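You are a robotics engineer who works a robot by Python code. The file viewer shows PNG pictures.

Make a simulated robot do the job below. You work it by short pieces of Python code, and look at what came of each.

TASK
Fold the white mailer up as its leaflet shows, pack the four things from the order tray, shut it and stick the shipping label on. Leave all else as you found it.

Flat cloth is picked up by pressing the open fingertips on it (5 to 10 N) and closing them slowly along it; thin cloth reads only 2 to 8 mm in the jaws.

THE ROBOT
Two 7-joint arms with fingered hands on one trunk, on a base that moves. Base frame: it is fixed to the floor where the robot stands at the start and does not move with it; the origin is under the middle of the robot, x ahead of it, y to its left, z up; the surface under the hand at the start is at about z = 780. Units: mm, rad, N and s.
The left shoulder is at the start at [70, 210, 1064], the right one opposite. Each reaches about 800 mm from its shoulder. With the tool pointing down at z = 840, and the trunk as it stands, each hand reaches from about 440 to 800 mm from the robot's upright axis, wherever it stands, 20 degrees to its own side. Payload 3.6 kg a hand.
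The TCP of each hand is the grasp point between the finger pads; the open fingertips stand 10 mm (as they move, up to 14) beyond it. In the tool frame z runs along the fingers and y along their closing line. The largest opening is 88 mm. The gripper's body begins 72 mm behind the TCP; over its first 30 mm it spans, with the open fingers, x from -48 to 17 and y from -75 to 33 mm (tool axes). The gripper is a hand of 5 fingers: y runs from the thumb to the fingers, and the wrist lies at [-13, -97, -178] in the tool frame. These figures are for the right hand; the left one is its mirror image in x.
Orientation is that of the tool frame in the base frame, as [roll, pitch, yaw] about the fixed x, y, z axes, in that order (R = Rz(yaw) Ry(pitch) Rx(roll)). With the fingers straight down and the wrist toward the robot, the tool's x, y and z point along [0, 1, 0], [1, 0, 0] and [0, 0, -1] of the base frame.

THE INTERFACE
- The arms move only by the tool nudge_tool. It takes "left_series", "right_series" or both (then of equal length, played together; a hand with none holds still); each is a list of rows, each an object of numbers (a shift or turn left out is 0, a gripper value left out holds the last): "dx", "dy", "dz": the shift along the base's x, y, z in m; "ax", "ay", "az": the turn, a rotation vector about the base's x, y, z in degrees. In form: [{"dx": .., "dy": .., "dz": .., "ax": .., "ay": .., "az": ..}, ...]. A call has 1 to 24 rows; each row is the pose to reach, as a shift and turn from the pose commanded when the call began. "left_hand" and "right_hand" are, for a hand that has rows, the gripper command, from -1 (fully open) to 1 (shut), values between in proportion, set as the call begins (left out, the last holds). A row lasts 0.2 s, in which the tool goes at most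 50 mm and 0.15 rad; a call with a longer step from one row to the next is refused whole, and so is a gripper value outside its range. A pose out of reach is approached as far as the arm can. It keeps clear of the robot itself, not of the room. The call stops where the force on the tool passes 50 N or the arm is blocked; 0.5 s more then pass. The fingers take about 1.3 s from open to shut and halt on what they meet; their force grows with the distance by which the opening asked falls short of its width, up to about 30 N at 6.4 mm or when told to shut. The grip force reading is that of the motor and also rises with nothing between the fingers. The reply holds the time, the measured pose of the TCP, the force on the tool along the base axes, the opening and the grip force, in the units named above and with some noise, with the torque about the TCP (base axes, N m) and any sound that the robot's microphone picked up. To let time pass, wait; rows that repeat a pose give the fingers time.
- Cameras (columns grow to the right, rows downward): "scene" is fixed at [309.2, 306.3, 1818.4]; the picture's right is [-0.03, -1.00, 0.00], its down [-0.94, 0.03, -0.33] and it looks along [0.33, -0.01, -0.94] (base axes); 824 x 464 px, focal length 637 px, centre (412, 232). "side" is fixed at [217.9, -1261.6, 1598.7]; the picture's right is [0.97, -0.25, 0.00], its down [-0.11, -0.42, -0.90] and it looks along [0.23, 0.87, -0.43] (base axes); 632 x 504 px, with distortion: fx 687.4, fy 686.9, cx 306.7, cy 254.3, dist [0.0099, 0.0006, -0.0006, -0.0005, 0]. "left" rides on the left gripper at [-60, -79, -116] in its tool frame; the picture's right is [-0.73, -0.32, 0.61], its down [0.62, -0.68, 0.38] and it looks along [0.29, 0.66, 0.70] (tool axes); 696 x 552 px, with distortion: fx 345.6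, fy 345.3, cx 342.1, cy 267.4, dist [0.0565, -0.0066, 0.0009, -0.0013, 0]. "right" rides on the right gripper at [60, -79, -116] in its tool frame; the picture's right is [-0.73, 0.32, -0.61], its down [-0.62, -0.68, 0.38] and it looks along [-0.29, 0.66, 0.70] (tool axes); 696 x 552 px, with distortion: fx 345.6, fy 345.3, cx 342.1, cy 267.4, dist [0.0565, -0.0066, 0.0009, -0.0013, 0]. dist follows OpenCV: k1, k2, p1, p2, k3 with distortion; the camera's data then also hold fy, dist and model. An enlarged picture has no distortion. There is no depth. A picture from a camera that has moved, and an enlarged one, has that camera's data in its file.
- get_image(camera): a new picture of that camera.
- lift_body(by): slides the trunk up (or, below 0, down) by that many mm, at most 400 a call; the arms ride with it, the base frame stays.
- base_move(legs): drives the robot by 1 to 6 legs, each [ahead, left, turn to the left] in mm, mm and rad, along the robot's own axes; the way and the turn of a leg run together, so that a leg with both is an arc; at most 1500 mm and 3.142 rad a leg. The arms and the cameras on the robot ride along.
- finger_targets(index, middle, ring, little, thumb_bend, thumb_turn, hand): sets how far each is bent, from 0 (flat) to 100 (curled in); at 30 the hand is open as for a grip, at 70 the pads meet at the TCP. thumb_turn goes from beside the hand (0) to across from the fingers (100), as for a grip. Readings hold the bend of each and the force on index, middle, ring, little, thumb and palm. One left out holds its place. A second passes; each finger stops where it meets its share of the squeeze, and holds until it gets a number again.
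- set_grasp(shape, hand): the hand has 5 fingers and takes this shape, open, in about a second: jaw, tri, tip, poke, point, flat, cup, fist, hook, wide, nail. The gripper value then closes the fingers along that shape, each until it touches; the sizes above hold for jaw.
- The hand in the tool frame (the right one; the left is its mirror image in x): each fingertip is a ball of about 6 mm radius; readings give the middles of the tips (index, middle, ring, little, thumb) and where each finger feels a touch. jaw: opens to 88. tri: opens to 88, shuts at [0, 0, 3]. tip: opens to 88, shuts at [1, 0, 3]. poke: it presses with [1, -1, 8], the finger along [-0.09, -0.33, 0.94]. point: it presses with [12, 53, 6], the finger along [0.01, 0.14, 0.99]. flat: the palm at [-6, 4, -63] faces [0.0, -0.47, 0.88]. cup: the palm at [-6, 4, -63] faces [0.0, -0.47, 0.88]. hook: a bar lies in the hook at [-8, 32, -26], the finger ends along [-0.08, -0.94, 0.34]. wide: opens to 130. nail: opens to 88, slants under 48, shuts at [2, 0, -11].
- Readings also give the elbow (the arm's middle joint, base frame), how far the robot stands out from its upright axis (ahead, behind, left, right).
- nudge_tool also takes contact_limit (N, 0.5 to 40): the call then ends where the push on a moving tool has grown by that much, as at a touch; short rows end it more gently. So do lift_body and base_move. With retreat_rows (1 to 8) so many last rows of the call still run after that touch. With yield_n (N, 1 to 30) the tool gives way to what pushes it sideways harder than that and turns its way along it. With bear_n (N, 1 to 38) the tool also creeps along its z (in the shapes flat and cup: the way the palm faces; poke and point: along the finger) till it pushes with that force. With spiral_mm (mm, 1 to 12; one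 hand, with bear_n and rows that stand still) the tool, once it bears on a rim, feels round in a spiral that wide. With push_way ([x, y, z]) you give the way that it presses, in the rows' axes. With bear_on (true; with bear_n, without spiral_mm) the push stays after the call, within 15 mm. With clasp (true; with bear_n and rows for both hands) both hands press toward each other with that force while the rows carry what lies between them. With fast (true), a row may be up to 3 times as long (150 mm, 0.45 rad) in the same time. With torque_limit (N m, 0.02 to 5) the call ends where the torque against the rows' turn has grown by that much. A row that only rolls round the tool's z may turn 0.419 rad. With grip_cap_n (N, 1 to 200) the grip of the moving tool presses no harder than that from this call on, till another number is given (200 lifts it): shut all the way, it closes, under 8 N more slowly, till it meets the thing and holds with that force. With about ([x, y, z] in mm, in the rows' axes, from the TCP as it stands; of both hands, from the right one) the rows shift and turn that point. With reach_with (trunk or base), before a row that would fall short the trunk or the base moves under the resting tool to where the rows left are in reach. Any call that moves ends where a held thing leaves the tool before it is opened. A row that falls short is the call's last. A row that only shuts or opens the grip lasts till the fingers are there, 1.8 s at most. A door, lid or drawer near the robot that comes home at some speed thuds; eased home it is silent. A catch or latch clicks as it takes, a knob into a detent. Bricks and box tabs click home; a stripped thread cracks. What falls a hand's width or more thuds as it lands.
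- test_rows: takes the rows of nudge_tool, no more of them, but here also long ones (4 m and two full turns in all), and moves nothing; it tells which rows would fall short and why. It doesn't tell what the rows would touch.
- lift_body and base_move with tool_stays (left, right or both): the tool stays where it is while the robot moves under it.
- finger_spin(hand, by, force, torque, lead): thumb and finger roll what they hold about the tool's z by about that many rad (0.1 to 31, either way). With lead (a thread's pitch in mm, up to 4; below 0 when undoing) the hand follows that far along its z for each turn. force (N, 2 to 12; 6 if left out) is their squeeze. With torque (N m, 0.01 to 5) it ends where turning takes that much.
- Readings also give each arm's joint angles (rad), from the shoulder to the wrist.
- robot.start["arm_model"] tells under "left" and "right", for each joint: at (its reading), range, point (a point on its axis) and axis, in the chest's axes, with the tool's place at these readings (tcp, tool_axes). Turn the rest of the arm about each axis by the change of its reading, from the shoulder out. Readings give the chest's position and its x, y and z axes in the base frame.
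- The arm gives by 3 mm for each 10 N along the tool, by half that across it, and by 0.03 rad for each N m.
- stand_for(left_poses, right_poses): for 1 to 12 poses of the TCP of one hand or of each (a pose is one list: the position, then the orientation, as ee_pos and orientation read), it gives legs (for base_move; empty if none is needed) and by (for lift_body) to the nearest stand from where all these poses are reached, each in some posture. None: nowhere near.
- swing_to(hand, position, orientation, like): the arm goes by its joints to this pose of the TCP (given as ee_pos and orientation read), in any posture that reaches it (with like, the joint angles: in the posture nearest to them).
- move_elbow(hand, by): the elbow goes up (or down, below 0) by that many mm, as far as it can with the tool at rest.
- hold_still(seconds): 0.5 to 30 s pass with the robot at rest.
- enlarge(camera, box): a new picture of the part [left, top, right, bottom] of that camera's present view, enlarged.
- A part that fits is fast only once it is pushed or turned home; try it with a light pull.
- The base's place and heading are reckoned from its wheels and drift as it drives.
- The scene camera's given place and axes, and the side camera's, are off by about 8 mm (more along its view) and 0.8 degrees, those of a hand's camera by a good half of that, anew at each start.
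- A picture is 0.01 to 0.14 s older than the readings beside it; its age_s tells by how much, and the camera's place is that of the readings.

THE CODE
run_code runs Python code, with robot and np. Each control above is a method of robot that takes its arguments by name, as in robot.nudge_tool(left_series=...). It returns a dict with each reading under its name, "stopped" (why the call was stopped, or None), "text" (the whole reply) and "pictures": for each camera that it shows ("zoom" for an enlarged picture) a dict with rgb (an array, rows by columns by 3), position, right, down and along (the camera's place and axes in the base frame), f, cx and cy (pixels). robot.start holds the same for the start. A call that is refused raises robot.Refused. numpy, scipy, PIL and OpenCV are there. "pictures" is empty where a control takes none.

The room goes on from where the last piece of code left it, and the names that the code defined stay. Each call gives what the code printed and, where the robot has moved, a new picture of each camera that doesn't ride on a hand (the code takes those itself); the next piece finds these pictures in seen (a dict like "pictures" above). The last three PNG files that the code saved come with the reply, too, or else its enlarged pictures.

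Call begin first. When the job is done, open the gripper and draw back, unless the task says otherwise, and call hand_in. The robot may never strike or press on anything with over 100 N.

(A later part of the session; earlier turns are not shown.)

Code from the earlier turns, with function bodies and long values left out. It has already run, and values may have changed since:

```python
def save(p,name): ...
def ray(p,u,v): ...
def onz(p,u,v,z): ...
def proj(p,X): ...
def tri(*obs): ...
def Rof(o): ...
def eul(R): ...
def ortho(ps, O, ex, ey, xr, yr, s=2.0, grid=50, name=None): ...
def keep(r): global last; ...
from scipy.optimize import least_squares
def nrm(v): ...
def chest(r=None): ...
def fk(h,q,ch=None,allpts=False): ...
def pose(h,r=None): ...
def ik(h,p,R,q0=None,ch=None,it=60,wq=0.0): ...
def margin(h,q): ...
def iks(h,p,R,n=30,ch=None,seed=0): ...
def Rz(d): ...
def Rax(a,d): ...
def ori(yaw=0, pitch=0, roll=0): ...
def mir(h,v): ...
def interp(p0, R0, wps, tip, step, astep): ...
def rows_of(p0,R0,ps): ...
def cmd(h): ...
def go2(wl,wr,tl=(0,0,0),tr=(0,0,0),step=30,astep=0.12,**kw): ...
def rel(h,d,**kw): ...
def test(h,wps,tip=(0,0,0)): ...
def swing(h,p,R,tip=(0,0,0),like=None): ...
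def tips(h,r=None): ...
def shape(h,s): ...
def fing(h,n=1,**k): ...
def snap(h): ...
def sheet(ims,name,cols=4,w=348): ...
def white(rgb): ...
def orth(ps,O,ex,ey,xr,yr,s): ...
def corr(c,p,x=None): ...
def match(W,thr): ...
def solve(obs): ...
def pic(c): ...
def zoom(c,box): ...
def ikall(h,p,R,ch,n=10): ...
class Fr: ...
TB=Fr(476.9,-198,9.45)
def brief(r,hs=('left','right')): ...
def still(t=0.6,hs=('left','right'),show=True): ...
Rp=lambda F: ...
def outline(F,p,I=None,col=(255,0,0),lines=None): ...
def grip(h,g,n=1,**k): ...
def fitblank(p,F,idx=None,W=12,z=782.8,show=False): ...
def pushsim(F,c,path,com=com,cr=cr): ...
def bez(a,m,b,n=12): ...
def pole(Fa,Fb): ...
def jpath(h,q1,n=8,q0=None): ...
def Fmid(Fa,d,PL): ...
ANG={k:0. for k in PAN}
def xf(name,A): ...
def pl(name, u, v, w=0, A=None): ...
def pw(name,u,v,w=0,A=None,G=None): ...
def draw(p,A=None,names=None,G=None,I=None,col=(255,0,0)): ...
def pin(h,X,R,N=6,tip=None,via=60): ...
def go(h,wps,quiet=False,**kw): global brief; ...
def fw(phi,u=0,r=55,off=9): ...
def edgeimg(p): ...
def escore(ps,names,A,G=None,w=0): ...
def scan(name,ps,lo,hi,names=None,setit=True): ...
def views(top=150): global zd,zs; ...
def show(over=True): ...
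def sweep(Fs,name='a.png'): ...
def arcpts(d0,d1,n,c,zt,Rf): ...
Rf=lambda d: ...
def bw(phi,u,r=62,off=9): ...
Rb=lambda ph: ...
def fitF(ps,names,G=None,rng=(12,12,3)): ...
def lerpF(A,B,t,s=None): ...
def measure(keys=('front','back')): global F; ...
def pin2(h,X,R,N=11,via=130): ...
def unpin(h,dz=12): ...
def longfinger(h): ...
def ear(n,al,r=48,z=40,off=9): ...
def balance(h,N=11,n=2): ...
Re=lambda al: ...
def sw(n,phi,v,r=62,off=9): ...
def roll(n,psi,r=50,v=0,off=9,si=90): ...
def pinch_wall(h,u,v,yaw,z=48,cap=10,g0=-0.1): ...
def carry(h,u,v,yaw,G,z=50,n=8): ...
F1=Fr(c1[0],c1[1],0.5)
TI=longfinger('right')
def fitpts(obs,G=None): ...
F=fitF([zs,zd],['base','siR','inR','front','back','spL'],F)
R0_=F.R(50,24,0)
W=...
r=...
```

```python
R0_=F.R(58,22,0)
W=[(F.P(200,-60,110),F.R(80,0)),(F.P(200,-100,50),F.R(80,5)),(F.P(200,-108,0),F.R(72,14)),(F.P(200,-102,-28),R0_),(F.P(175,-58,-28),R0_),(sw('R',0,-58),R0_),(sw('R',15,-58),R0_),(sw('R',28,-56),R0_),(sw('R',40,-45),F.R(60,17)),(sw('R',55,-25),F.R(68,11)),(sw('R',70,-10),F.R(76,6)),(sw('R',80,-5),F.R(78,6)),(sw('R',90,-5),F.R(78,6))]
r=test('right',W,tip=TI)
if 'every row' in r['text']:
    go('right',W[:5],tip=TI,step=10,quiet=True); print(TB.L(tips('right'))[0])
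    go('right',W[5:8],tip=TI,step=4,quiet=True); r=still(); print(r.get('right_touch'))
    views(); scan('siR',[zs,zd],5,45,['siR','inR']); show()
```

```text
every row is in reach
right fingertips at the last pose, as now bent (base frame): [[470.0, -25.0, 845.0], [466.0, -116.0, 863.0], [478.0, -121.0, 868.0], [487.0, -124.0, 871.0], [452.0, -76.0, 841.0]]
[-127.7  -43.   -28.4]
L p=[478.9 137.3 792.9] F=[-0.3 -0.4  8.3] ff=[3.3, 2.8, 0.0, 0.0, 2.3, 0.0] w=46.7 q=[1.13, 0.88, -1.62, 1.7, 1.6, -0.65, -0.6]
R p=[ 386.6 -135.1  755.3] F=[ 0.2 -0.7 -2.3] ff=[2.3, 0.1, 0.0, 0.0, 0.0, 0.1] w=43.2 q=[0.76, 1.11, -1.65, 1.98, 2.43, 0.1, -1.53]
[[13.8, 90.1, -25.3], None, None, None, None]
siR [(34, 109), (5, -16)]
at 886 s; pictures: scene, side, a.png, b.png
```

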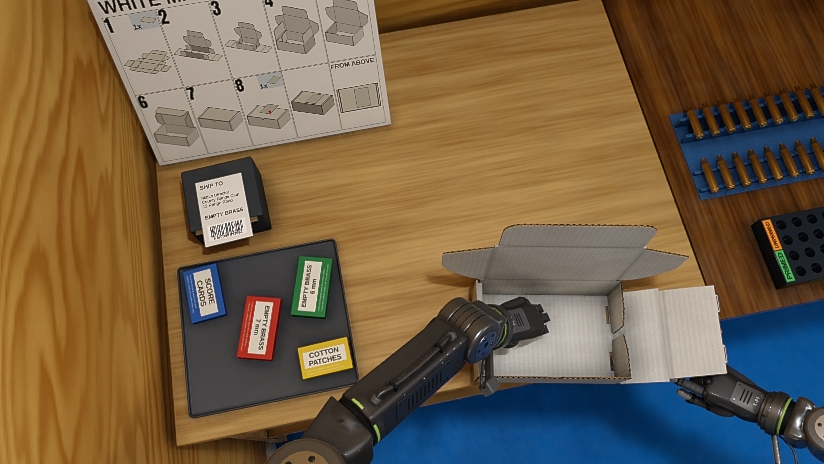

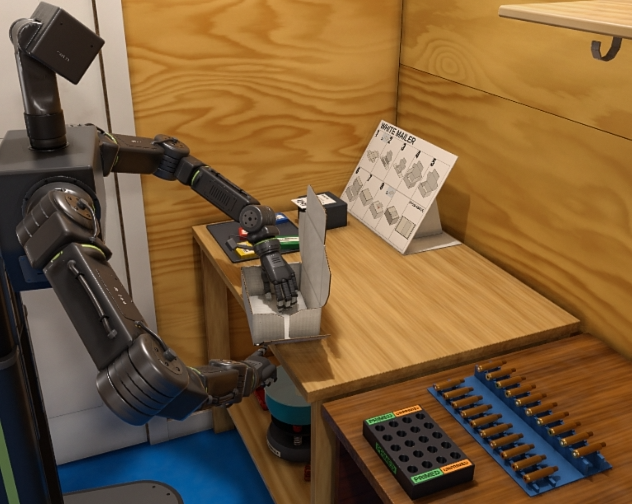

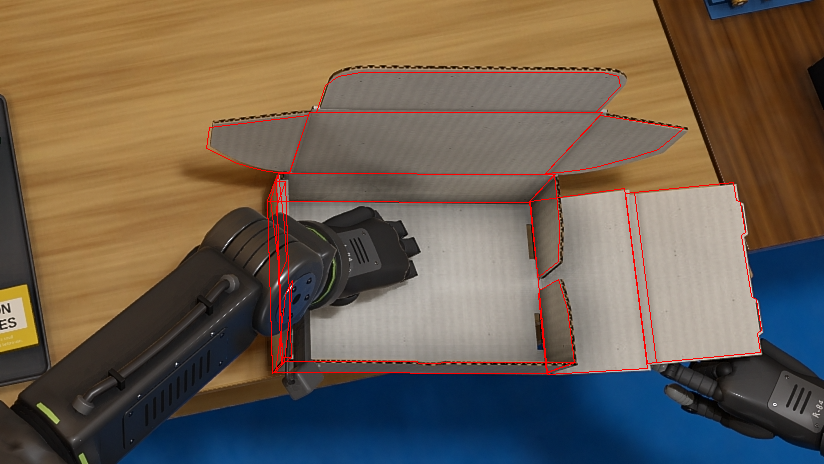

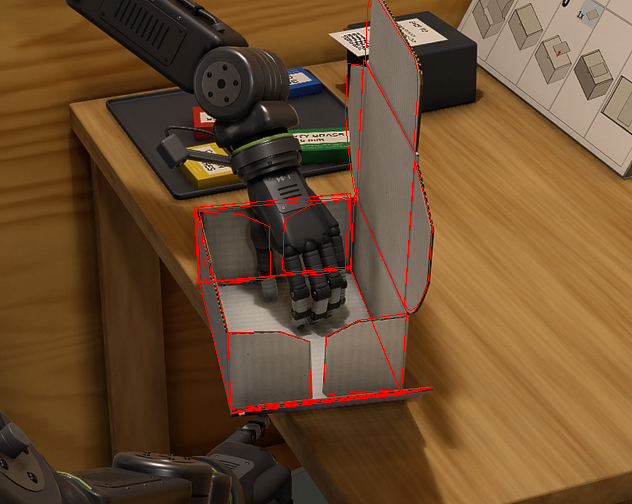

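```python
go('right',W[8:],tip=TI,step=4,astep=0.05,quiet=True); r=still(); print(r.get('right_touch'))
views(); scan('siR',[zs,zd],75,100,['siR','inR']); draw(zs).save('c.png')
R=F.R(78,6)
go('right',[(sw('R',p,-5),R) for p in (80,65,50)],tip=TI,step=5,quiet=True)
go('right',[(F.P(200,-10,90),R),(F.P(220,-10,150),F.R(85,0))],tip=TI,step=12)
shape('right','jaw'); shape('right','jaw'); r=grip('right',-1); TMR=np.array(r['right_fingertips'][1]); print(TMR)
views(); scan('siR',[zs,zd],45,90,['siR','inR']); scan('back',[zs,zd],65,98,['back','lid','tuck','duL','duR']); scan('front',[zs],70,100,['front']); show()
RR=F.R(90,0)
test('right',[(F.P(225,0,120),RR)]+[(roll('R',p),RR) for p in (0,45,90,135)]+[(F.P(60,0,23),RR)],tip=TMR)
```

```text
L p=[478.7 137.3 792.8] F=[-0.9  1.7  8.5] ff=[4.4, 2.1, 0.1, 0.0, 1.7, 0.0] w=46.8 q=[1.15, 0.89, -1.63, 1.71, 1.6, -0.65, -0.59]
R p=[ 460.9 -103.6  816.3] F=[ 0.8 -2.3 -0.4] ff=[3.5, 0.1, 0.0, 0.0, 0.1, 0.0] w=37.8 q=[1.66, 0.74, -2.32, 1.8, 2.32, -0.22, -1.02]
[[23.3, 83.3, -19.0], None, None, None, None]
siR [(92, 63), (80, 0)]
R p=[ 461.  -203.6  912.1] F=[-0.1  0.7  0.2] ff=[0.0, 0.0, 0.0, 0.0, 0.1, 0.0] w=40.2 q=[1.8, 1.07, -2.11, 1.85, 2.16, -0.78, -1.02]
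[-8.5 50.5  3. ]
siR [(62, 87), (81, 3), (88, 0)]
back [(86, 166), (77, 39), (98, 28)]
front [(91, 39), (84, 14), (98, 0)]
every row is in reach
right fingertips at the last pose, as now bent (base frame): [[464.0, 35.0, 806.0], [478.0, 36.0, 805.0], [492.0, 35.0, 808.0], [504.0, 33.0, 824.0], [465.0, -64.0, 807.0]]
at 901 s; pictures: scene, side, c.png, a.png, b.png
```

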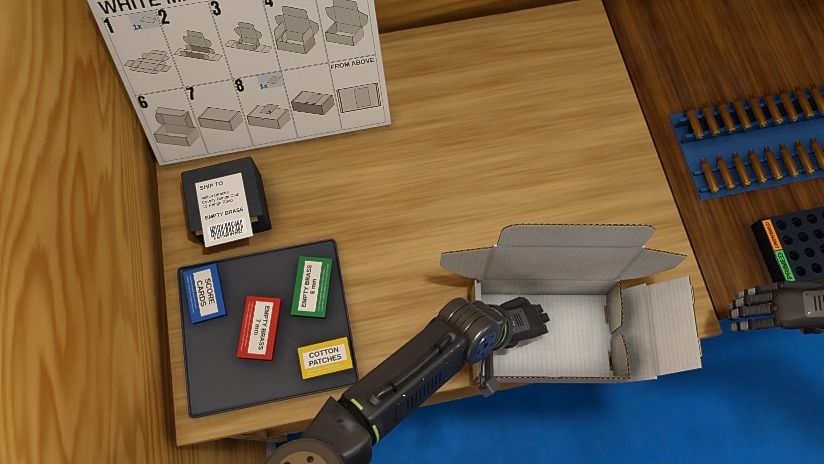

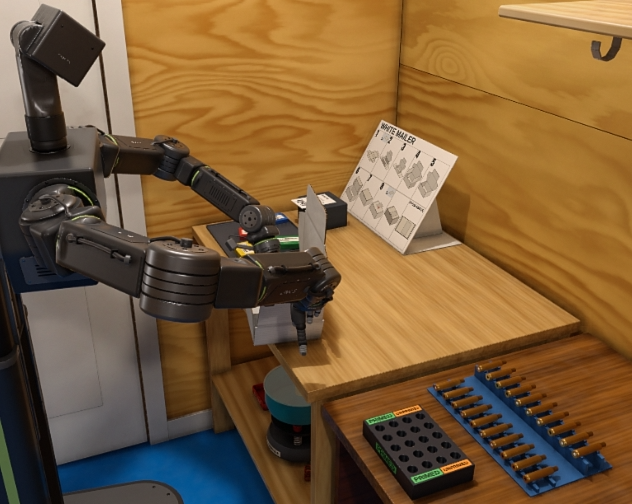

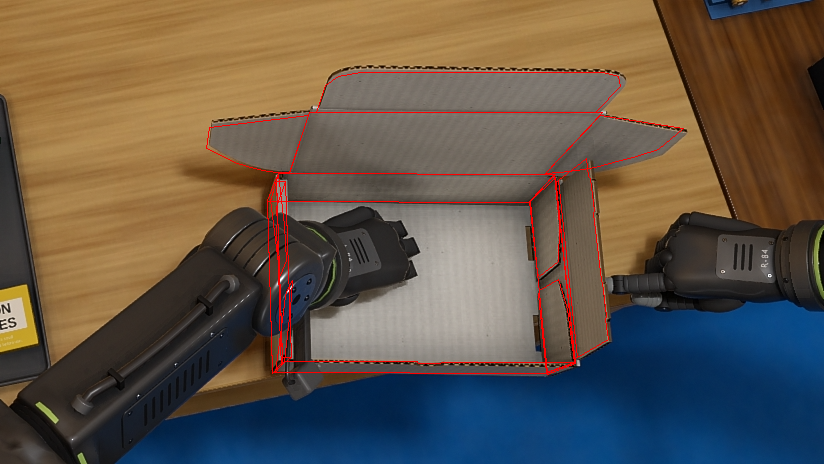

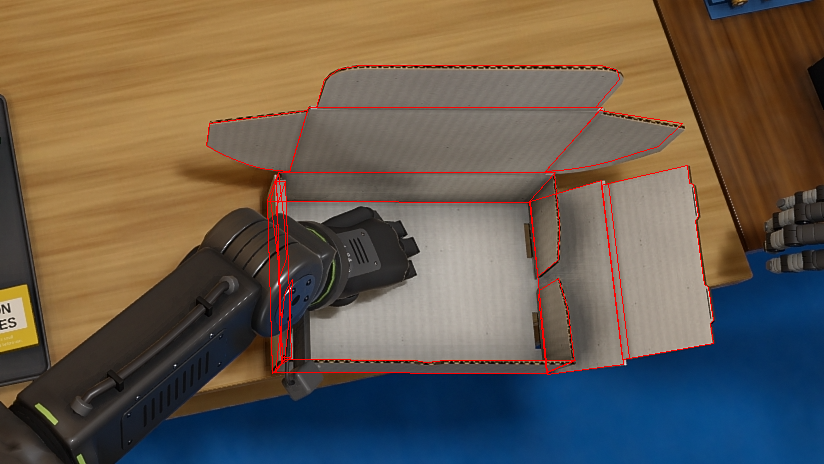

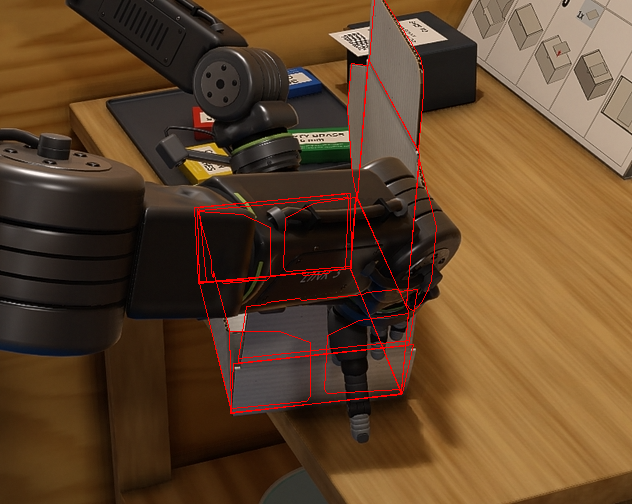

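```python
go('right',[(F.P(228,0,120),RR)],tip=TMR,step=10,quiet=True)
go('right',[(roll('R',0,si=s,off=o),RR) for s,o in ((62,26),(72,18),(80,13),(90,9))]+[(roll('R',p),RR) for p in (10,20,30,45)],tip=TMR,step=5,quiet=True); r=still(); print(r.get('right_touch'))
go('right',[(roll('R',p),RR) for p in (60,75,90)],tip=TMR,step=5,quiet=True); r=still(); print(r.get('right_touch'))
ANG.update(siR=90,spR=90,inR=0); views(); draw(zs).save('a.png'); save(pic('left'),'c.png')
```

```text
L p=[478.7 137.7 792.8] F=[0.4 0.8 8.1] ff=[3.4, 2.6, 0.0, 0.1, 2.1, 0.1] w=47.3 q=[1.14, 0.88, -1.63, 1.71, 1.6, -0.64, -0.59]
R p=[465.3 -33.2 910.8] F=[ 0.5 -2.1  0.9] ff=[0.0, 2.2, 0.0, 0.0, 0.1, 0.0] w=82.0 q=[1.78, 0.59, -2.1, 1.8, 2.09, -0.56, -0.69]
[None, [-7.9, 51.8, 8.6], None, None, None]
L p=[478.8 137.7 792.8] F=[-0.5  0.8  8.3] ff=[3.4, 2.7, 0.0, 0.1, 2.2, 0.1] w=47.3 q=[1.15, 0.89, -1.63, 1.71, 1.6, -0.65, -0.59]
R p=[466.7 -10.2 873.7] F=[ 0.  -0.6  1.8] ff=[0.0, 1.6, 0.0, 0.0, 0.0, 0.1] w=82.3 q=[1.71, 0.49, -2.13, 1.73, 2.07, -0.49, -0.68]
[None, [-8.1, 52.7, 9.0], None, None, None]
at 917 s; pictures: scene, side, a.png, c.png
```

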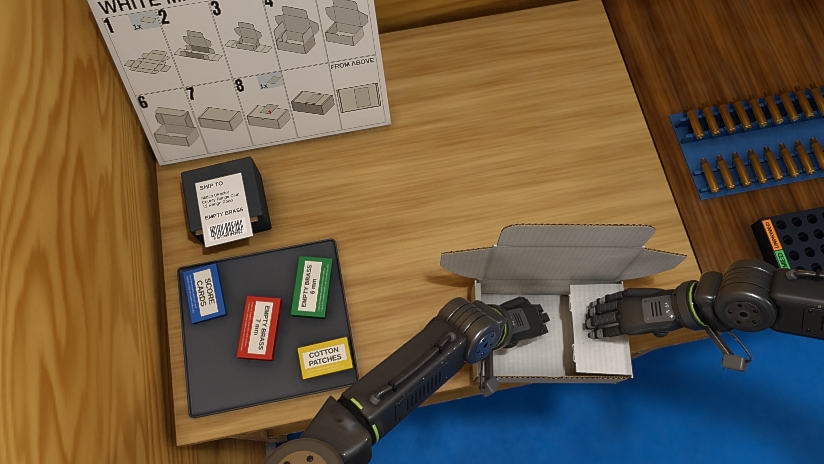

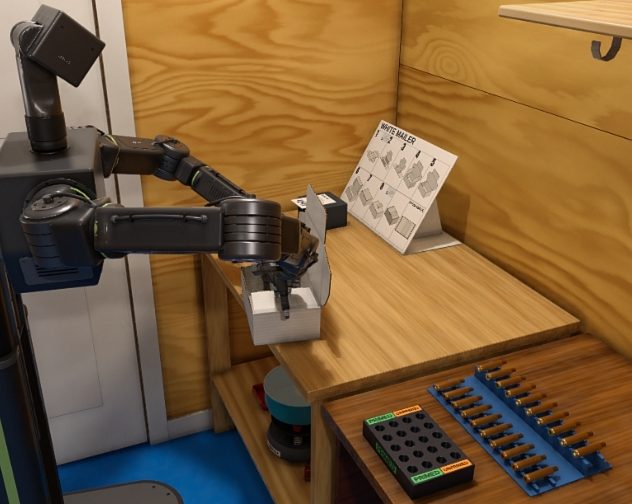

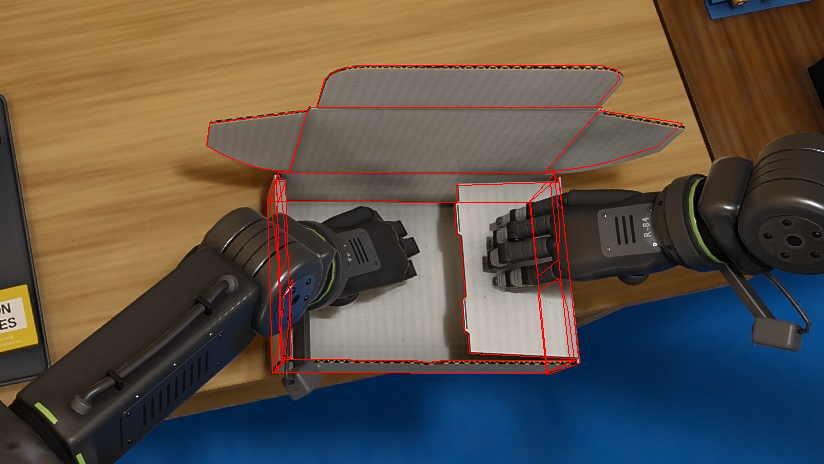

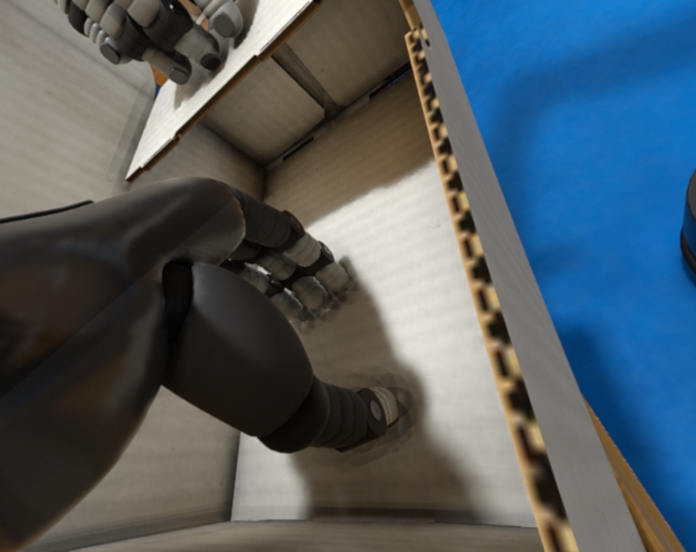

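```python
W=[(roll('R',p),RR) for p in (100,110,120,130)]+[(F.P(63,0,44),RR),(F.P(62,0,37),RR)]
go('right',W,tip=TMR,step=4,quiet=True); r=still(hs=('right',))
for g_ in (-0.4,0.1):
    r=grip('right',g_,grip_cap_n=15); brief(r,('right',))
go('right',[(F.P(108,-8.5,27),RR)],step=3,contact_limit=8)
for cap in (15,22,30):
    r=grip('right',1,n=3,grip_cap_n=cap); brief(r,('right',))
    if 'click' in r['text']: break
r=still(1.0); save(pic('left'),'c.png')
```

```text
R p=[465.9 -16.2 823. ] F=[0.6 0.6 2.3] ff=[1.0, 1.1, 0.0, 0.0, 0.0, 0.1] w=82.6 q=[1.58, 0.48, -2.14, 1.66, 2.04, -0.43, -0.74]
R p=[467.1 -14.  821.8] F=[-0.1  2.   0.8] ff=[0.5, 1.3, 0.1, 0.0, 0.0, 0.0] w=61.8 q=[1.58, 0.47, -2.14, 1.65, 2.04, -0.43, -0.74]
R p=[467.1 -13.7 821.5] F=[ 0.3  2.7 -0. ] ff=[1.9, 0.2, 0.1, 0.1, 0.0, 0.0] w=38.7 q=[1.58, 0.47, -2.15, 1.65, 2.04, -0.43, -0.74]
R p=[465.9 -11.3 810. ] F=[-0.5  0.9  0.8] ff=[0.8, 0.5, 0.1, 0.0, 0.0, 0.1] w=38.7 q=[1.55, 0.46, -2.14, 1.63, 2.02, -0.42, -0.75]
R p=[466.3 -12.5 808.2] F=[-0.3  1.1  0.8] ff=[6.4, 3.2, 1.8, 0.2, 12.5, 0.0] w=25.5 q=[1.55, 0.46, -2.14, 1.62, 2.02, -0.42, -0.75]
R p=[466.3 -12.9 808.2] F=[-0.6 -1.9 -0. ] ff=[8.5, 4.6, 2.2, 0.1, 18.2, 0.0] w=22.7 q=[1.55, 0.46, -2.14, 1.62, 2.02, -0.42, -0.75]
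R p=[466.7 -12.3 808.2] F=[-0.8 -3.9  0. ] ff=[11.8, 5.1, 1.7, 0.8, 23.1, 0.0] w=12.7 q=[1.55, 0.46, -2.14, 1.62, 2.02, -0.42, -0.75]
L p=[479.2 140.8 793.2] F=[1.1 2.4 8.3] ff=[4.2, 2.1, 0.0, 0.1, 2.0, 0.0] w=46.6 q=[1.14, 0.88, -1.63, 1.7, 1.6, -0.64, -0.6]
R p=[466.7 -12.2 808.1] F=[-1.8 -3.9  0.1] ff=[11.9, 5.4, 2.2, 0.7, 23.7, 0.0] w=12.8 q=[1.55, 0.46, -2.14, 1.62, 2.02, -0.43, -0.76]
at 932 s; pictures: scene, side, c.png
```

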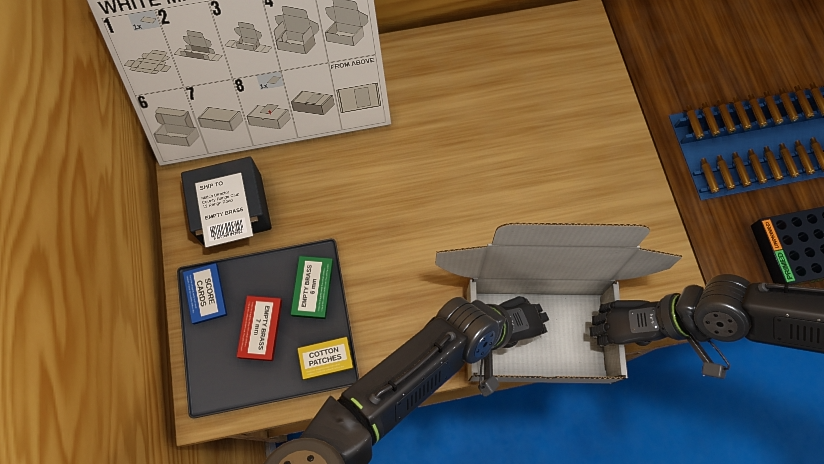

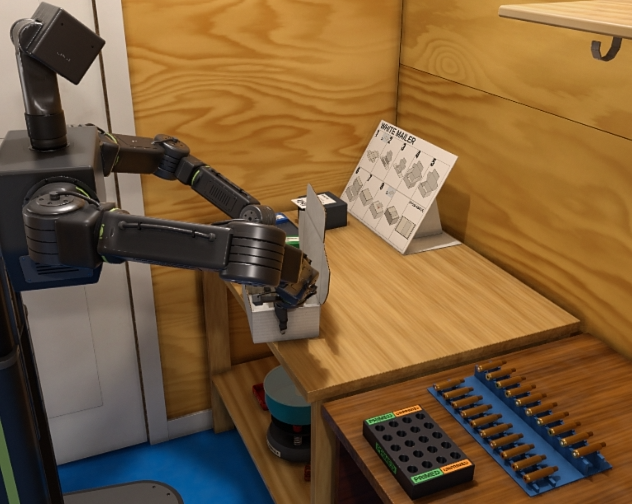

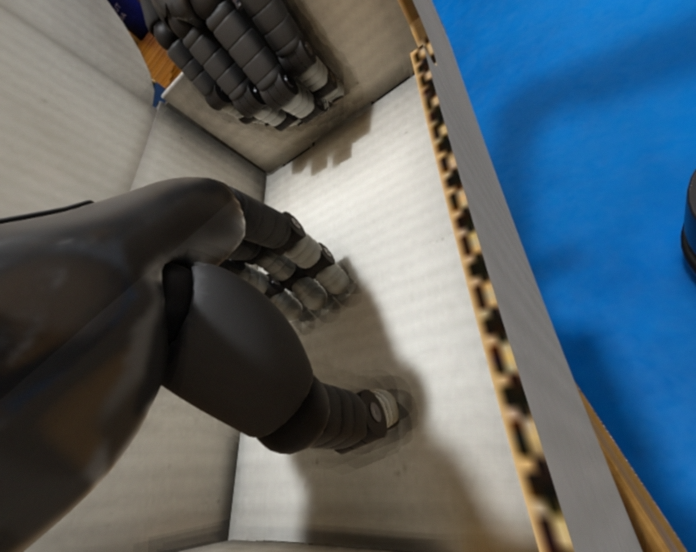

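```python
z1=zoom('left',[250,60,430,203]); save(z1,'a.png')
r=grip('right',0.45); brief(r,('right',)); r=grip('right',0.1); brief(r,('right',)); r=still(1.0,('right',))
z2=zoom('left',[250,60,430,203]); save(z2,'b.png')
```

```text
R p=[467.1 -10.7 809.1] F=[-0.4 -0.8 -0.4] ff=[0.0, 0.0, 0.1, 0.0, 0.0, 0.0] w=22.6 q=[1.55, 0.46, -2.14, 1.62, 2.02, -0.42, -0.75]
heard: click, click
R p=[467.1 -10.7 809.1] F=[-0.1  0.1  0.3] ff=[0.0, 0.0, 0.0, 0.1, 0.0, 0.0] w=37.8 q=[1.55, 0.46, -2.14, 1.62, 2.02, -0.42, -0.75]
R p=[467.1 -10.7 809.1] F=[-0.1  0.1 -0.1] ff=[0.0, 0.0, 0.0, 0.0, 0.0, 0.0] w=38.1 q=[1.55, 0.46, -2.14, 1.62, 2.02, -0.42, -0.75]
at 935 s; pictures: scene, side, a.png, b.png
```

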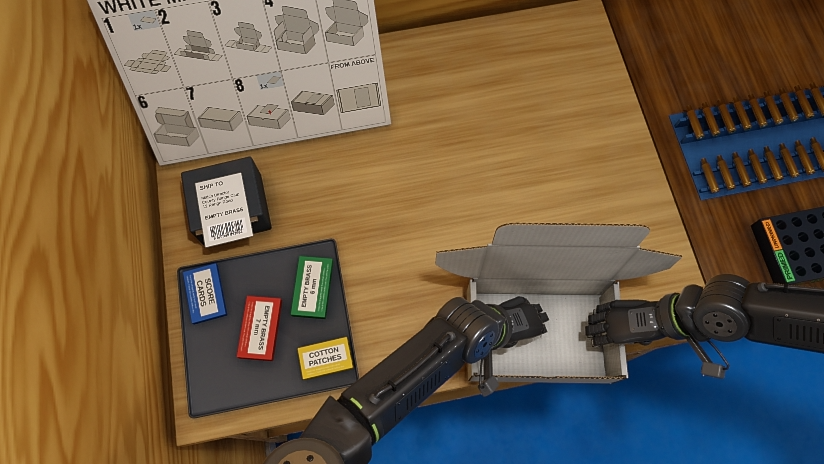

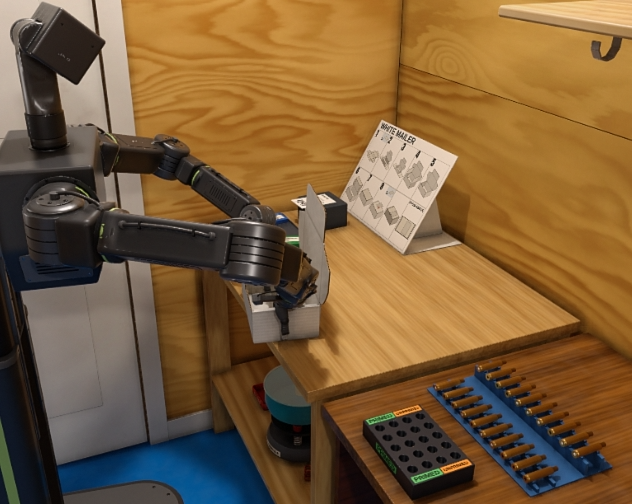

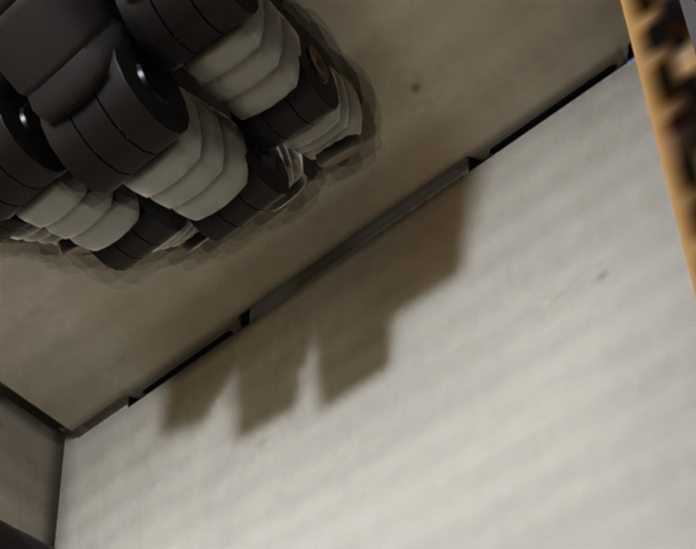

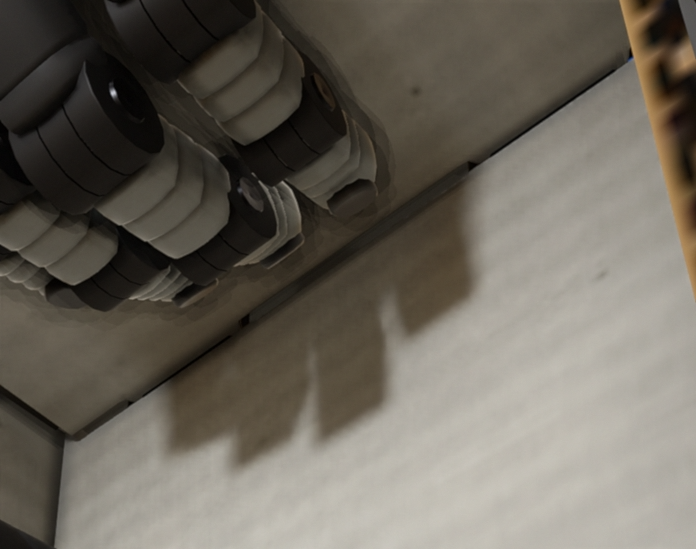

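```python
ANG.update(siR=90,spR=90,inR=90)
unpin('left',10); go('left',[(F.P(-45,-2,125),F.R(-70,0))],step=12,quiet=True)
rel('right',[0,0,20],step=5,quiet=True)
F=Fr(479.5,101.5,-2.0)
views(); BOX=['base','front','back','spL','spR','lid','duL','duR']; F=fitF([zs,zd],BOX,F); draw(zs,names=BOX).save('c.png')
go('right',[(F.P(110,-9,48),F.R(90,0))],step=3,quiet=True)
pinch_wall('left',-110,-9,-90,z=48,cap=8,g0=0.0)
r=grip('right',1,grip_cap_n=8); brief(r,('right',))
F1=Fr(560,60,1.0)
Gs=[lerpF(F,F1,t) for t in np.linspace(0,1,17)[1:]]
test('left',[(F1.P(-110,-9,49),F1.R(-90,0))]);test('right',[(F1.P(110,-9,49),F1.R(90,0))])
```

```text
Fr(479.5,102.0,-2.62)
L p=[474.6 210.  825.7] F=[0.  0.  0.1] ff=[4.0, 1.3, 1.2, 0.5, 6.9, 0.0] w=5.9 q=[1.16, 0.98, -1.5, 1.6, 1.95, -1.01, -1.24]
R p=[466.2  -5.7 829.1] F=[0.1 1.4 0.3] ff=[5.5, 1.4, 1.4, 1.3, 7.1, 0.0] w=5.4 q=[1.64, 0.45, -2.18, 1.67, 2.06, -0.41, -0.71]
every row is in reach
left fingertips at the last pose, as now bent (base frame): [[543.0, 162.0, 823.0], [558.0, 163.0, 824.0], [571.0, 164.0, 827.0], [585.0, 166.0, 837.0], [547.0, 180.0, 825.0]]
every row is in reach
right fingertips at the last pose, as now bent (base frame): [[548.0, -43.0, 827.0], [562.0, -40.0, 828.0], [576.0, -39.0, 830.0], [589.0, -38.0, 841.0], [553.0, -60.0, 829.0]]
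at 951 s; pictures: scene, side, c.png
```

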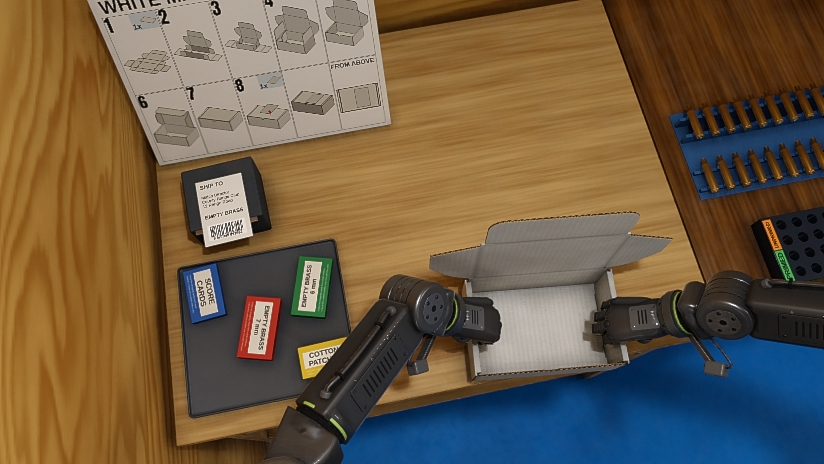

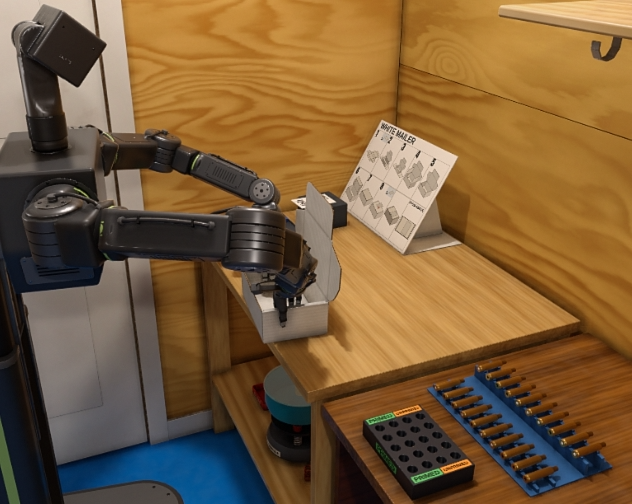

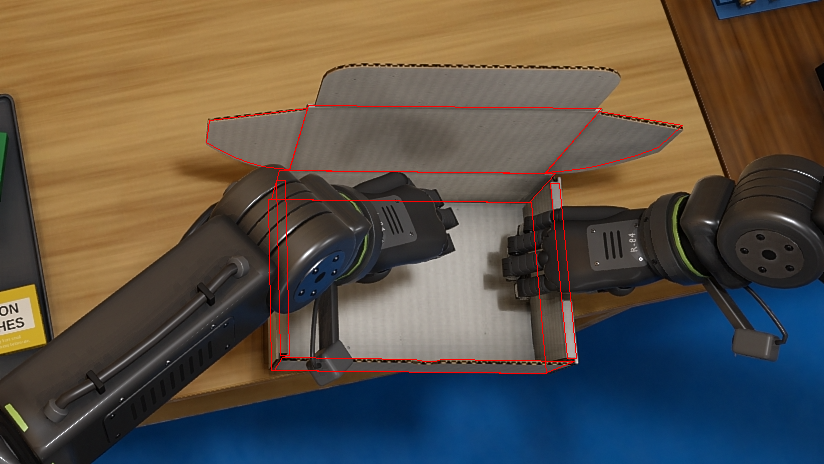

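```python
pl_,Rl=cmd('left'); pr_,Rr=cmd('right'); d=np.array([72,-40,0.5])
go2([(pl_+d,Rl)],[(pr_+d,Rr)],step=6)
for k in range(2): r=keep(robot.nudge_tool(left_series=[{'dx':0}],right_series=[{'dx':0}],left_hand=0.0,right_hand=0.0,grip_cap_n=200))
pl_,Rl=cmd('left'); pr_,Rr=cmd('right')
go2([(pl_+[0,0,85],Rl)],[(pr_+[0,0,85],Rr)],step=10)
go('right',([470,-280,1000],ori(40,0)),quiet=True); go('left',([420,280,1020],ori(-30,0)),quiet=True)
F=Fr(560,62,2); views(); F=fitF([zs,zd],BOX,F); scan('back',[zs,zd],65,98,['back','lid','tuck','duL','duR']); F=fitF([zs,zd],BOX,F); draw(zs,names=BOX).save('a.png'); save(zd,'b.png')
zt_=zoom('scene',[160,225,380,425]); save(zt_,'c.png')
```

```text
L p=[548.3 169.1 826.7] F=[-0.1 -2.1 -0.2] ff=[4.8, 1.7, 1.4, 0.4, 6.4, 0.1] w=4.9 q=[1.21, 0.71, -1.49, 1.25, 1.99, -1.09, -1.3]
R p=[538.5 -47.3 830.8] F=[0.3 2.3 0.3] ff=[5.5, 1.5, 1.5, 0.4, 6.8, 0.0] w=5.4 q=[1.49, 0.49, -1.95, 1.35, 2.19, -0.69, -1.03]
L p=[547.6 168.8 912.6] F=[-0.7  0.5  0.2] ff=[0.0, 0.0, 0.1, 0.1, 0.0, 0.0] w=43.5 q=[1.33, 0.77, -1.46, 1.37, 1.99, -1.19, -1.17]
R p=[539.  -47.  914.7] F=[-0.1  0.2  0. ] ff=[0.1, 0.0, 0.0, 0.1, 0.1, 0.0] w=42.6 q=[1.64, 0.54, -1.93, 1.46, 2.19, -0.77, -0.92]
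Fr(563.0,63.0,2.75)
back [(86, 264), (75, 30), (94, 15)]
Fr(563.0,63.0,2.75)
at 965 s; pictures: scene, side, a.png, b.png, c.png
```

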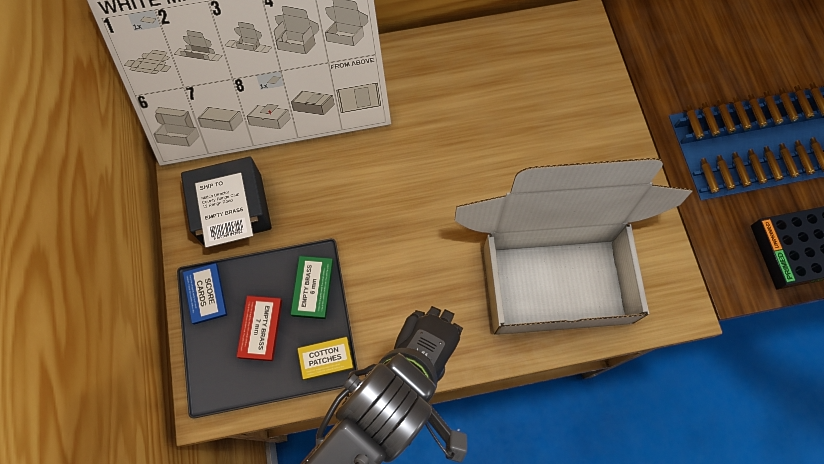

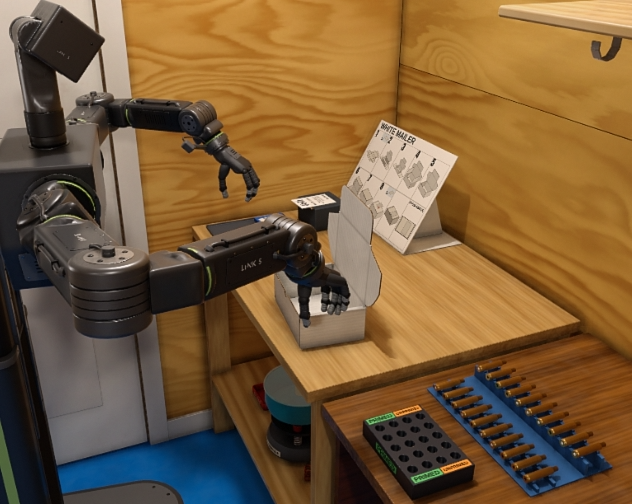

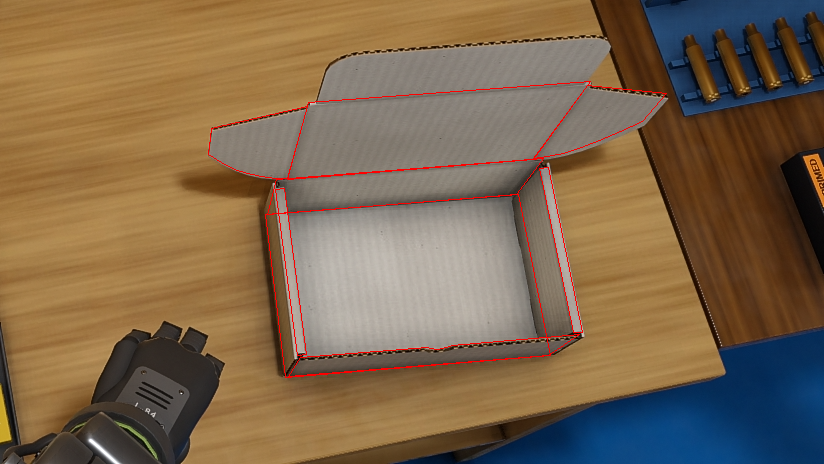

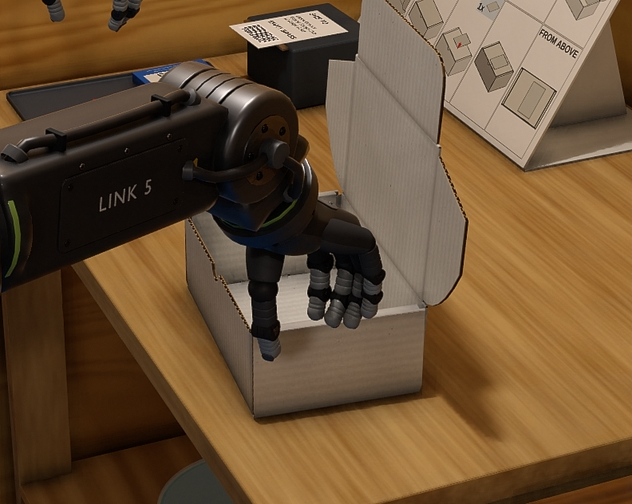

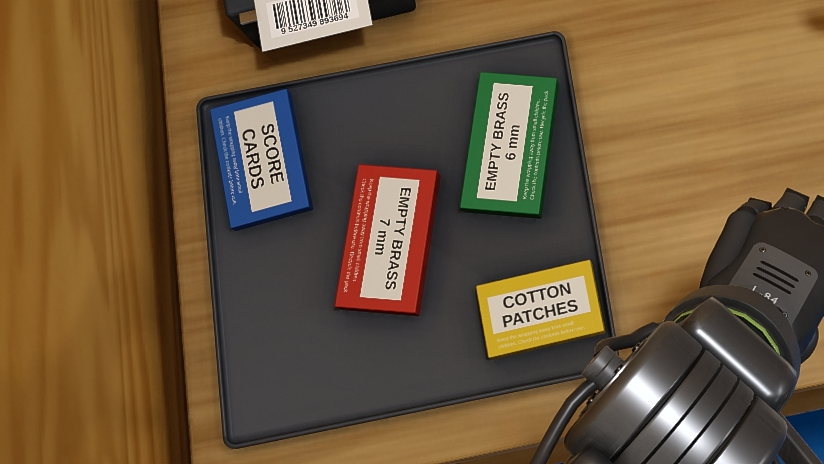

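```python
go('right',([430,-330,900],ori(40,0)),quiet=True)
go('left',([470,480,950],ori(20,0)),quiet=True); still(0.5,show=False)
pL=pic('left'); save(pL,'a.png')
zq=zoom('side',[195,185,355,275]); save(zq,'b.png')
```

```text
at 969 s; pictures: scene, side, a.png, b.png
```

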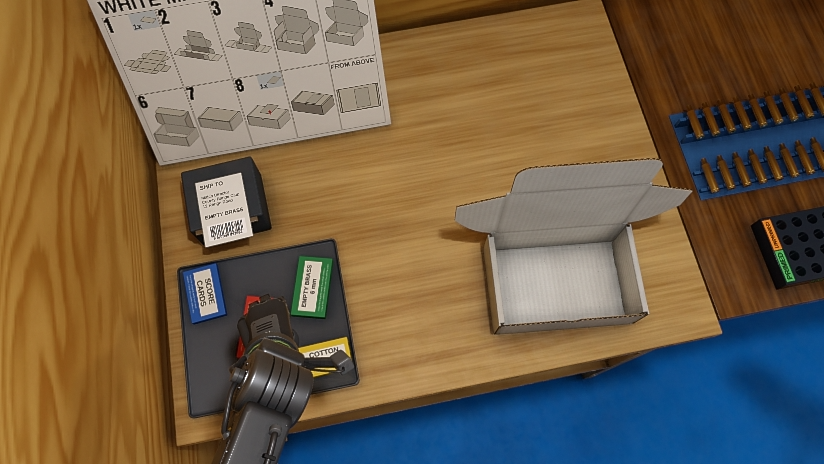

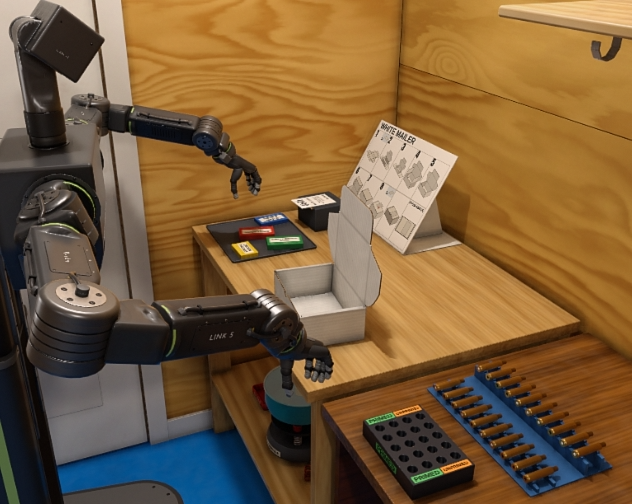

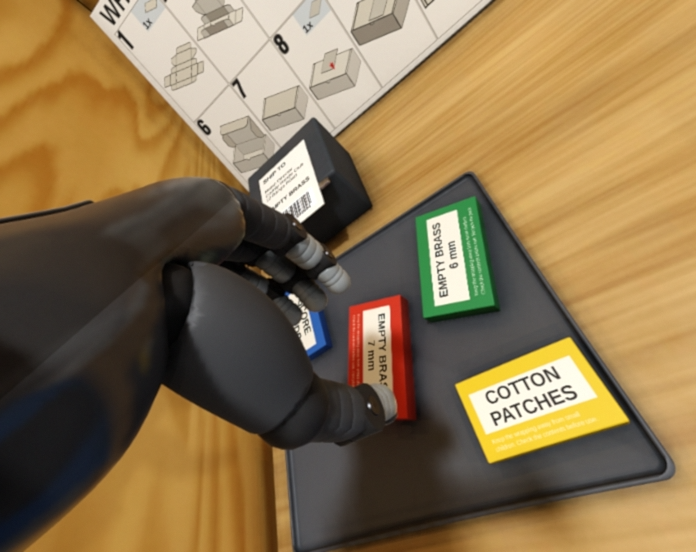

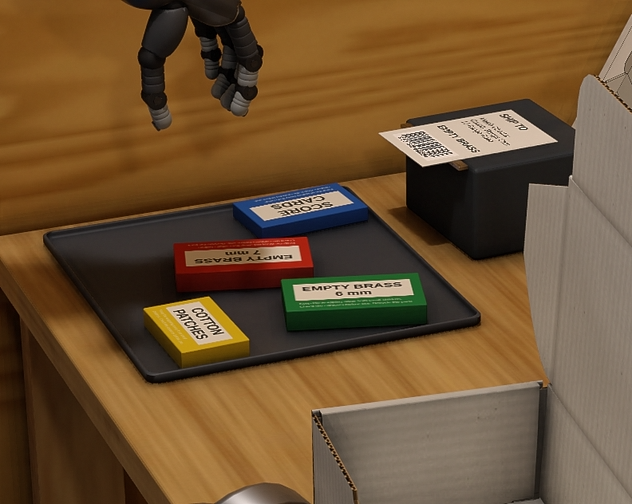

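```python
C={'green':[((481,73),(418,273),(415,215)),((556,78),(427,301),(473,196)),((540,213),(287,309),(496,305)),((461,206),(281,280),(423,318))],
'yellow':[((476,285),(207,296),(455,383)),((590,260),(248,339),(571,337)),((603,330),(181,353),(629,421)),((488,358),(144,309),(490,463))],
'red':[((359,166),(306,236),(347,307)),((435,170),(313,261),(400,295)),((415,312),(176,267),None),((335,306),(175,243),None)],
'blue':[((209,107),(336,183),None),((287,89),(367,204),None),((306,206),(259,228),None),((230,227),(232,204),None)]}
IT={}
for k,L in C.items():
    Ps=[]
    for a,b,c in L:
        X,e=tri((zt_,*a),(zq,*b)); s=f'{X} {e}'
        if c: X2,e2=tri((zt_,*a),(pL,*c)); s+=f' | {X2} {e2}'
        print(k,s); Ps.append(X)
    z=np.mean([p[2] for p in Ps]); Q=np.array([onz(zt_,*a,z) for a,b,c in L]); e1=(Q[1]-Q[0]+Q[2]-Q[3])/2; e2=(Q[0]-Q[3]+Q[1]-Q[2])/2
    IT[k]=dict(c=Q.mean(0),e1=e1,e2=e2); print(' ->',Q.mean(0),np.linalg.norm(e1).round(1),np.degrees(np.arctan2(e1[1],e1[0])).round(1),np.linalg.norm(e2).round(1),np.degrees(np.arctan2(e2[1],e2[0])).round(1))
print('tray',tri((zt_,(560,36)[0],36),(zq,478,316)),tri((zt_,228,444),(zq,47,236)))
```

```text
green [626.2 490.3 799.3] [0.6, 0.6] | [623.8 488.5 805.8] [0.8, 0.8]
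green [619.9 435.9 801.8] [0.6, 0.6] | [619.6 436.4 800.7] [0.3, 0.3]
green [521.6 446.4 801.6] [0.2, 0.2] | [522.6 446.9 796.1] [0.2, 0.2]
green [528.3 502.  799.2] [0.4, 0.4] | [528.6 502.4 798.5] [0.3, 0.3]
 -> [573.7 468.7 800.5] 55.0 -96.5 98.0 -6.5
yellow [472.7 490.5 797.7] [0.7, 0.7] | [475.2 491.2 792. ] [0.8, 0.8]
yellow [487.9 412.  798. ] [0.1, 0.1] | [485.9 410.8 809.2] [0.1, 0.1]
yellow [439.9 403.2 796.8] [0.1, 0.1] | [440.4 402.9 797.5] [0.5, 0.5]
yellow [424.7 481.2 796.5] [0.7, 0.7] | [425.6 483.5 783.5] [0.1, 0.1]
 -> [456.4 446.7 797.2] 79.7 -78.9 49.7 10.6
red [560.1 574.6 800.1] [0.5, 0.5] | [559.  573.4 804. ] [0.4, 0.4]
red [554.6 520.2 803.5] [0.5, 0.5] | [556.7 521.5 794.8] [0.7, 0.7]
red [455.7 530.1 804.8] [0.3, 0.3]
red [462.9 586.1 799.4] [0.7, 0.7]
 -> [507.8 552.7 802. ] 54.4 -95.6 98.6 -6.3
blue [607.3 686.  794.8] [0.8, 0.8]
blue [619.  629.8 798.1] [0.3, 0.3]
blue [532.5 611.9 794.4] [1.0, 1.0]
blue [520.1 664.2 794. ] [0.3, 0.3]
 -> [570.3 648.  795.3] 55.1 -77.0 89.5 13.3
tray (array([656.9, 435.1, 786.4]), [0.7, 0.7]) (array([375. , 657. , 784.5]), [0.5, 0.5])
at 969 s; pictures: none, as the robot has not moved
```

```python
shape('left','wide'); r=shape('left','wide'); r=grip('left',-1); print(r['left_fingertips'],r['left_grip_width'])
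for g_ in (-0.8,-0.55): r=grip('left',g_); print(g_,r['left_fingertips'],r['left_grip_width'])
IT['green'].update(h=-6.5,top=800.5,L=98);IT['red'].update(h=-6.3,top=802,L=98.6);IT['blue'].update(h=13.3,top=795.3,L=89.5);IT['yellow'].update(h=-79,top=797.2,L=80)
def pickpose(k,z=792.5):
    it=IT[k]; R=ori(it['h'],0); return np.r_[it['c'][:2],z]-R[:,0]*5,R
for dz in (0,-100,-170):
    c,Cx=chest(); ch=(c+[0,0,dz],Cx); o=[]
    for k in ('red','green','yellow','blue'):
        p,R=pickpose(k); q,e,a=ik('left',p,R,[1.5,0.9,-1.8,1.5,1.5,-0.7,0],ch); o.append((k,round(e),round(a),margin('left',q).min().round(2),fk('left',q,ch,True)[2][3].round().tolist()))
    p,R=F.P(0,22,12),F.R(-90,0); q,e,a=ik('left',p,R,[1.5,0.9,-1.8,1.5,1.5,-0.7,0],ch); o.append(('place',round(e),round(a),margin('left',q).min().round(2)))
    print(dz,o)
```

```text
[[-4.5, 69.6, -12.1], [8.7, 71.2, -11.2], [23.8, 71.0, -13.7], [39.0, 66.1, -33.2], [-0.5, -70.9, -13.0]] 129.5
-0.8 [[-5.0, 64.4, -7.1], [9.6, 65.1, -6.4], [23.4, 64.2, -8.6], [36.8, 60.9, -26.3], [0.0, -63.5, -6.9]] 117.0
-0.55 [[-5.9, 56.0, -1.5], [9.0, 55.7, -0.8], [23.2, 57.5, -3.9], [35.8, 53.4, -21.4], [-0.2, -57.1, -2.0]] 101.0
0 [('red', 0, 0, np.float64(0.66), [175.0, 494.0, 1123.0]), ('green', 0, 0, np.float64(0.76), [225.0, 469.0, 1116.0]), ('yellow', 0, 0, np.float64(0.27), [194.0, 483.0, 1108.0]), ('blue', 28, 1, np.float64(0.0), [284.0, 401.0, 1064.0]), ('place', 0, 0, np.float64(0.47))]
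-100 [('red', 0, 0, np.float64(0.77), [141.0, 508.0, 1060.0]), ('green', 0, 0, np.float64(0.78), [198.0, 488.0, 1056.0]), ('yellow', 0, 0, np.float64(0.15), [167.0, 500.0, 1049.0]), ('blue', 0, 0, np.float64(0.43), [250.0, 455.0, 1031.0]), ('place', 0, 0, np.float64(0.4))]
-170 [('red', 0, 0, np.float64(0.58), [127.0, 512.0, 1002.0]), ('green', 0, 0, np.float64(0.61), [188.0, 493.0, 1005.0]), ('yellow', 0, 0, np.float64(0.01), [156.0, 505.0, 997.0]), ('blue', 0, 0, np.float64(0.56), [232.0, 471.0, 996.0]), ('place', 0, 0, np.float64(0.31))]
at 974 s; pictures: scene, side
```

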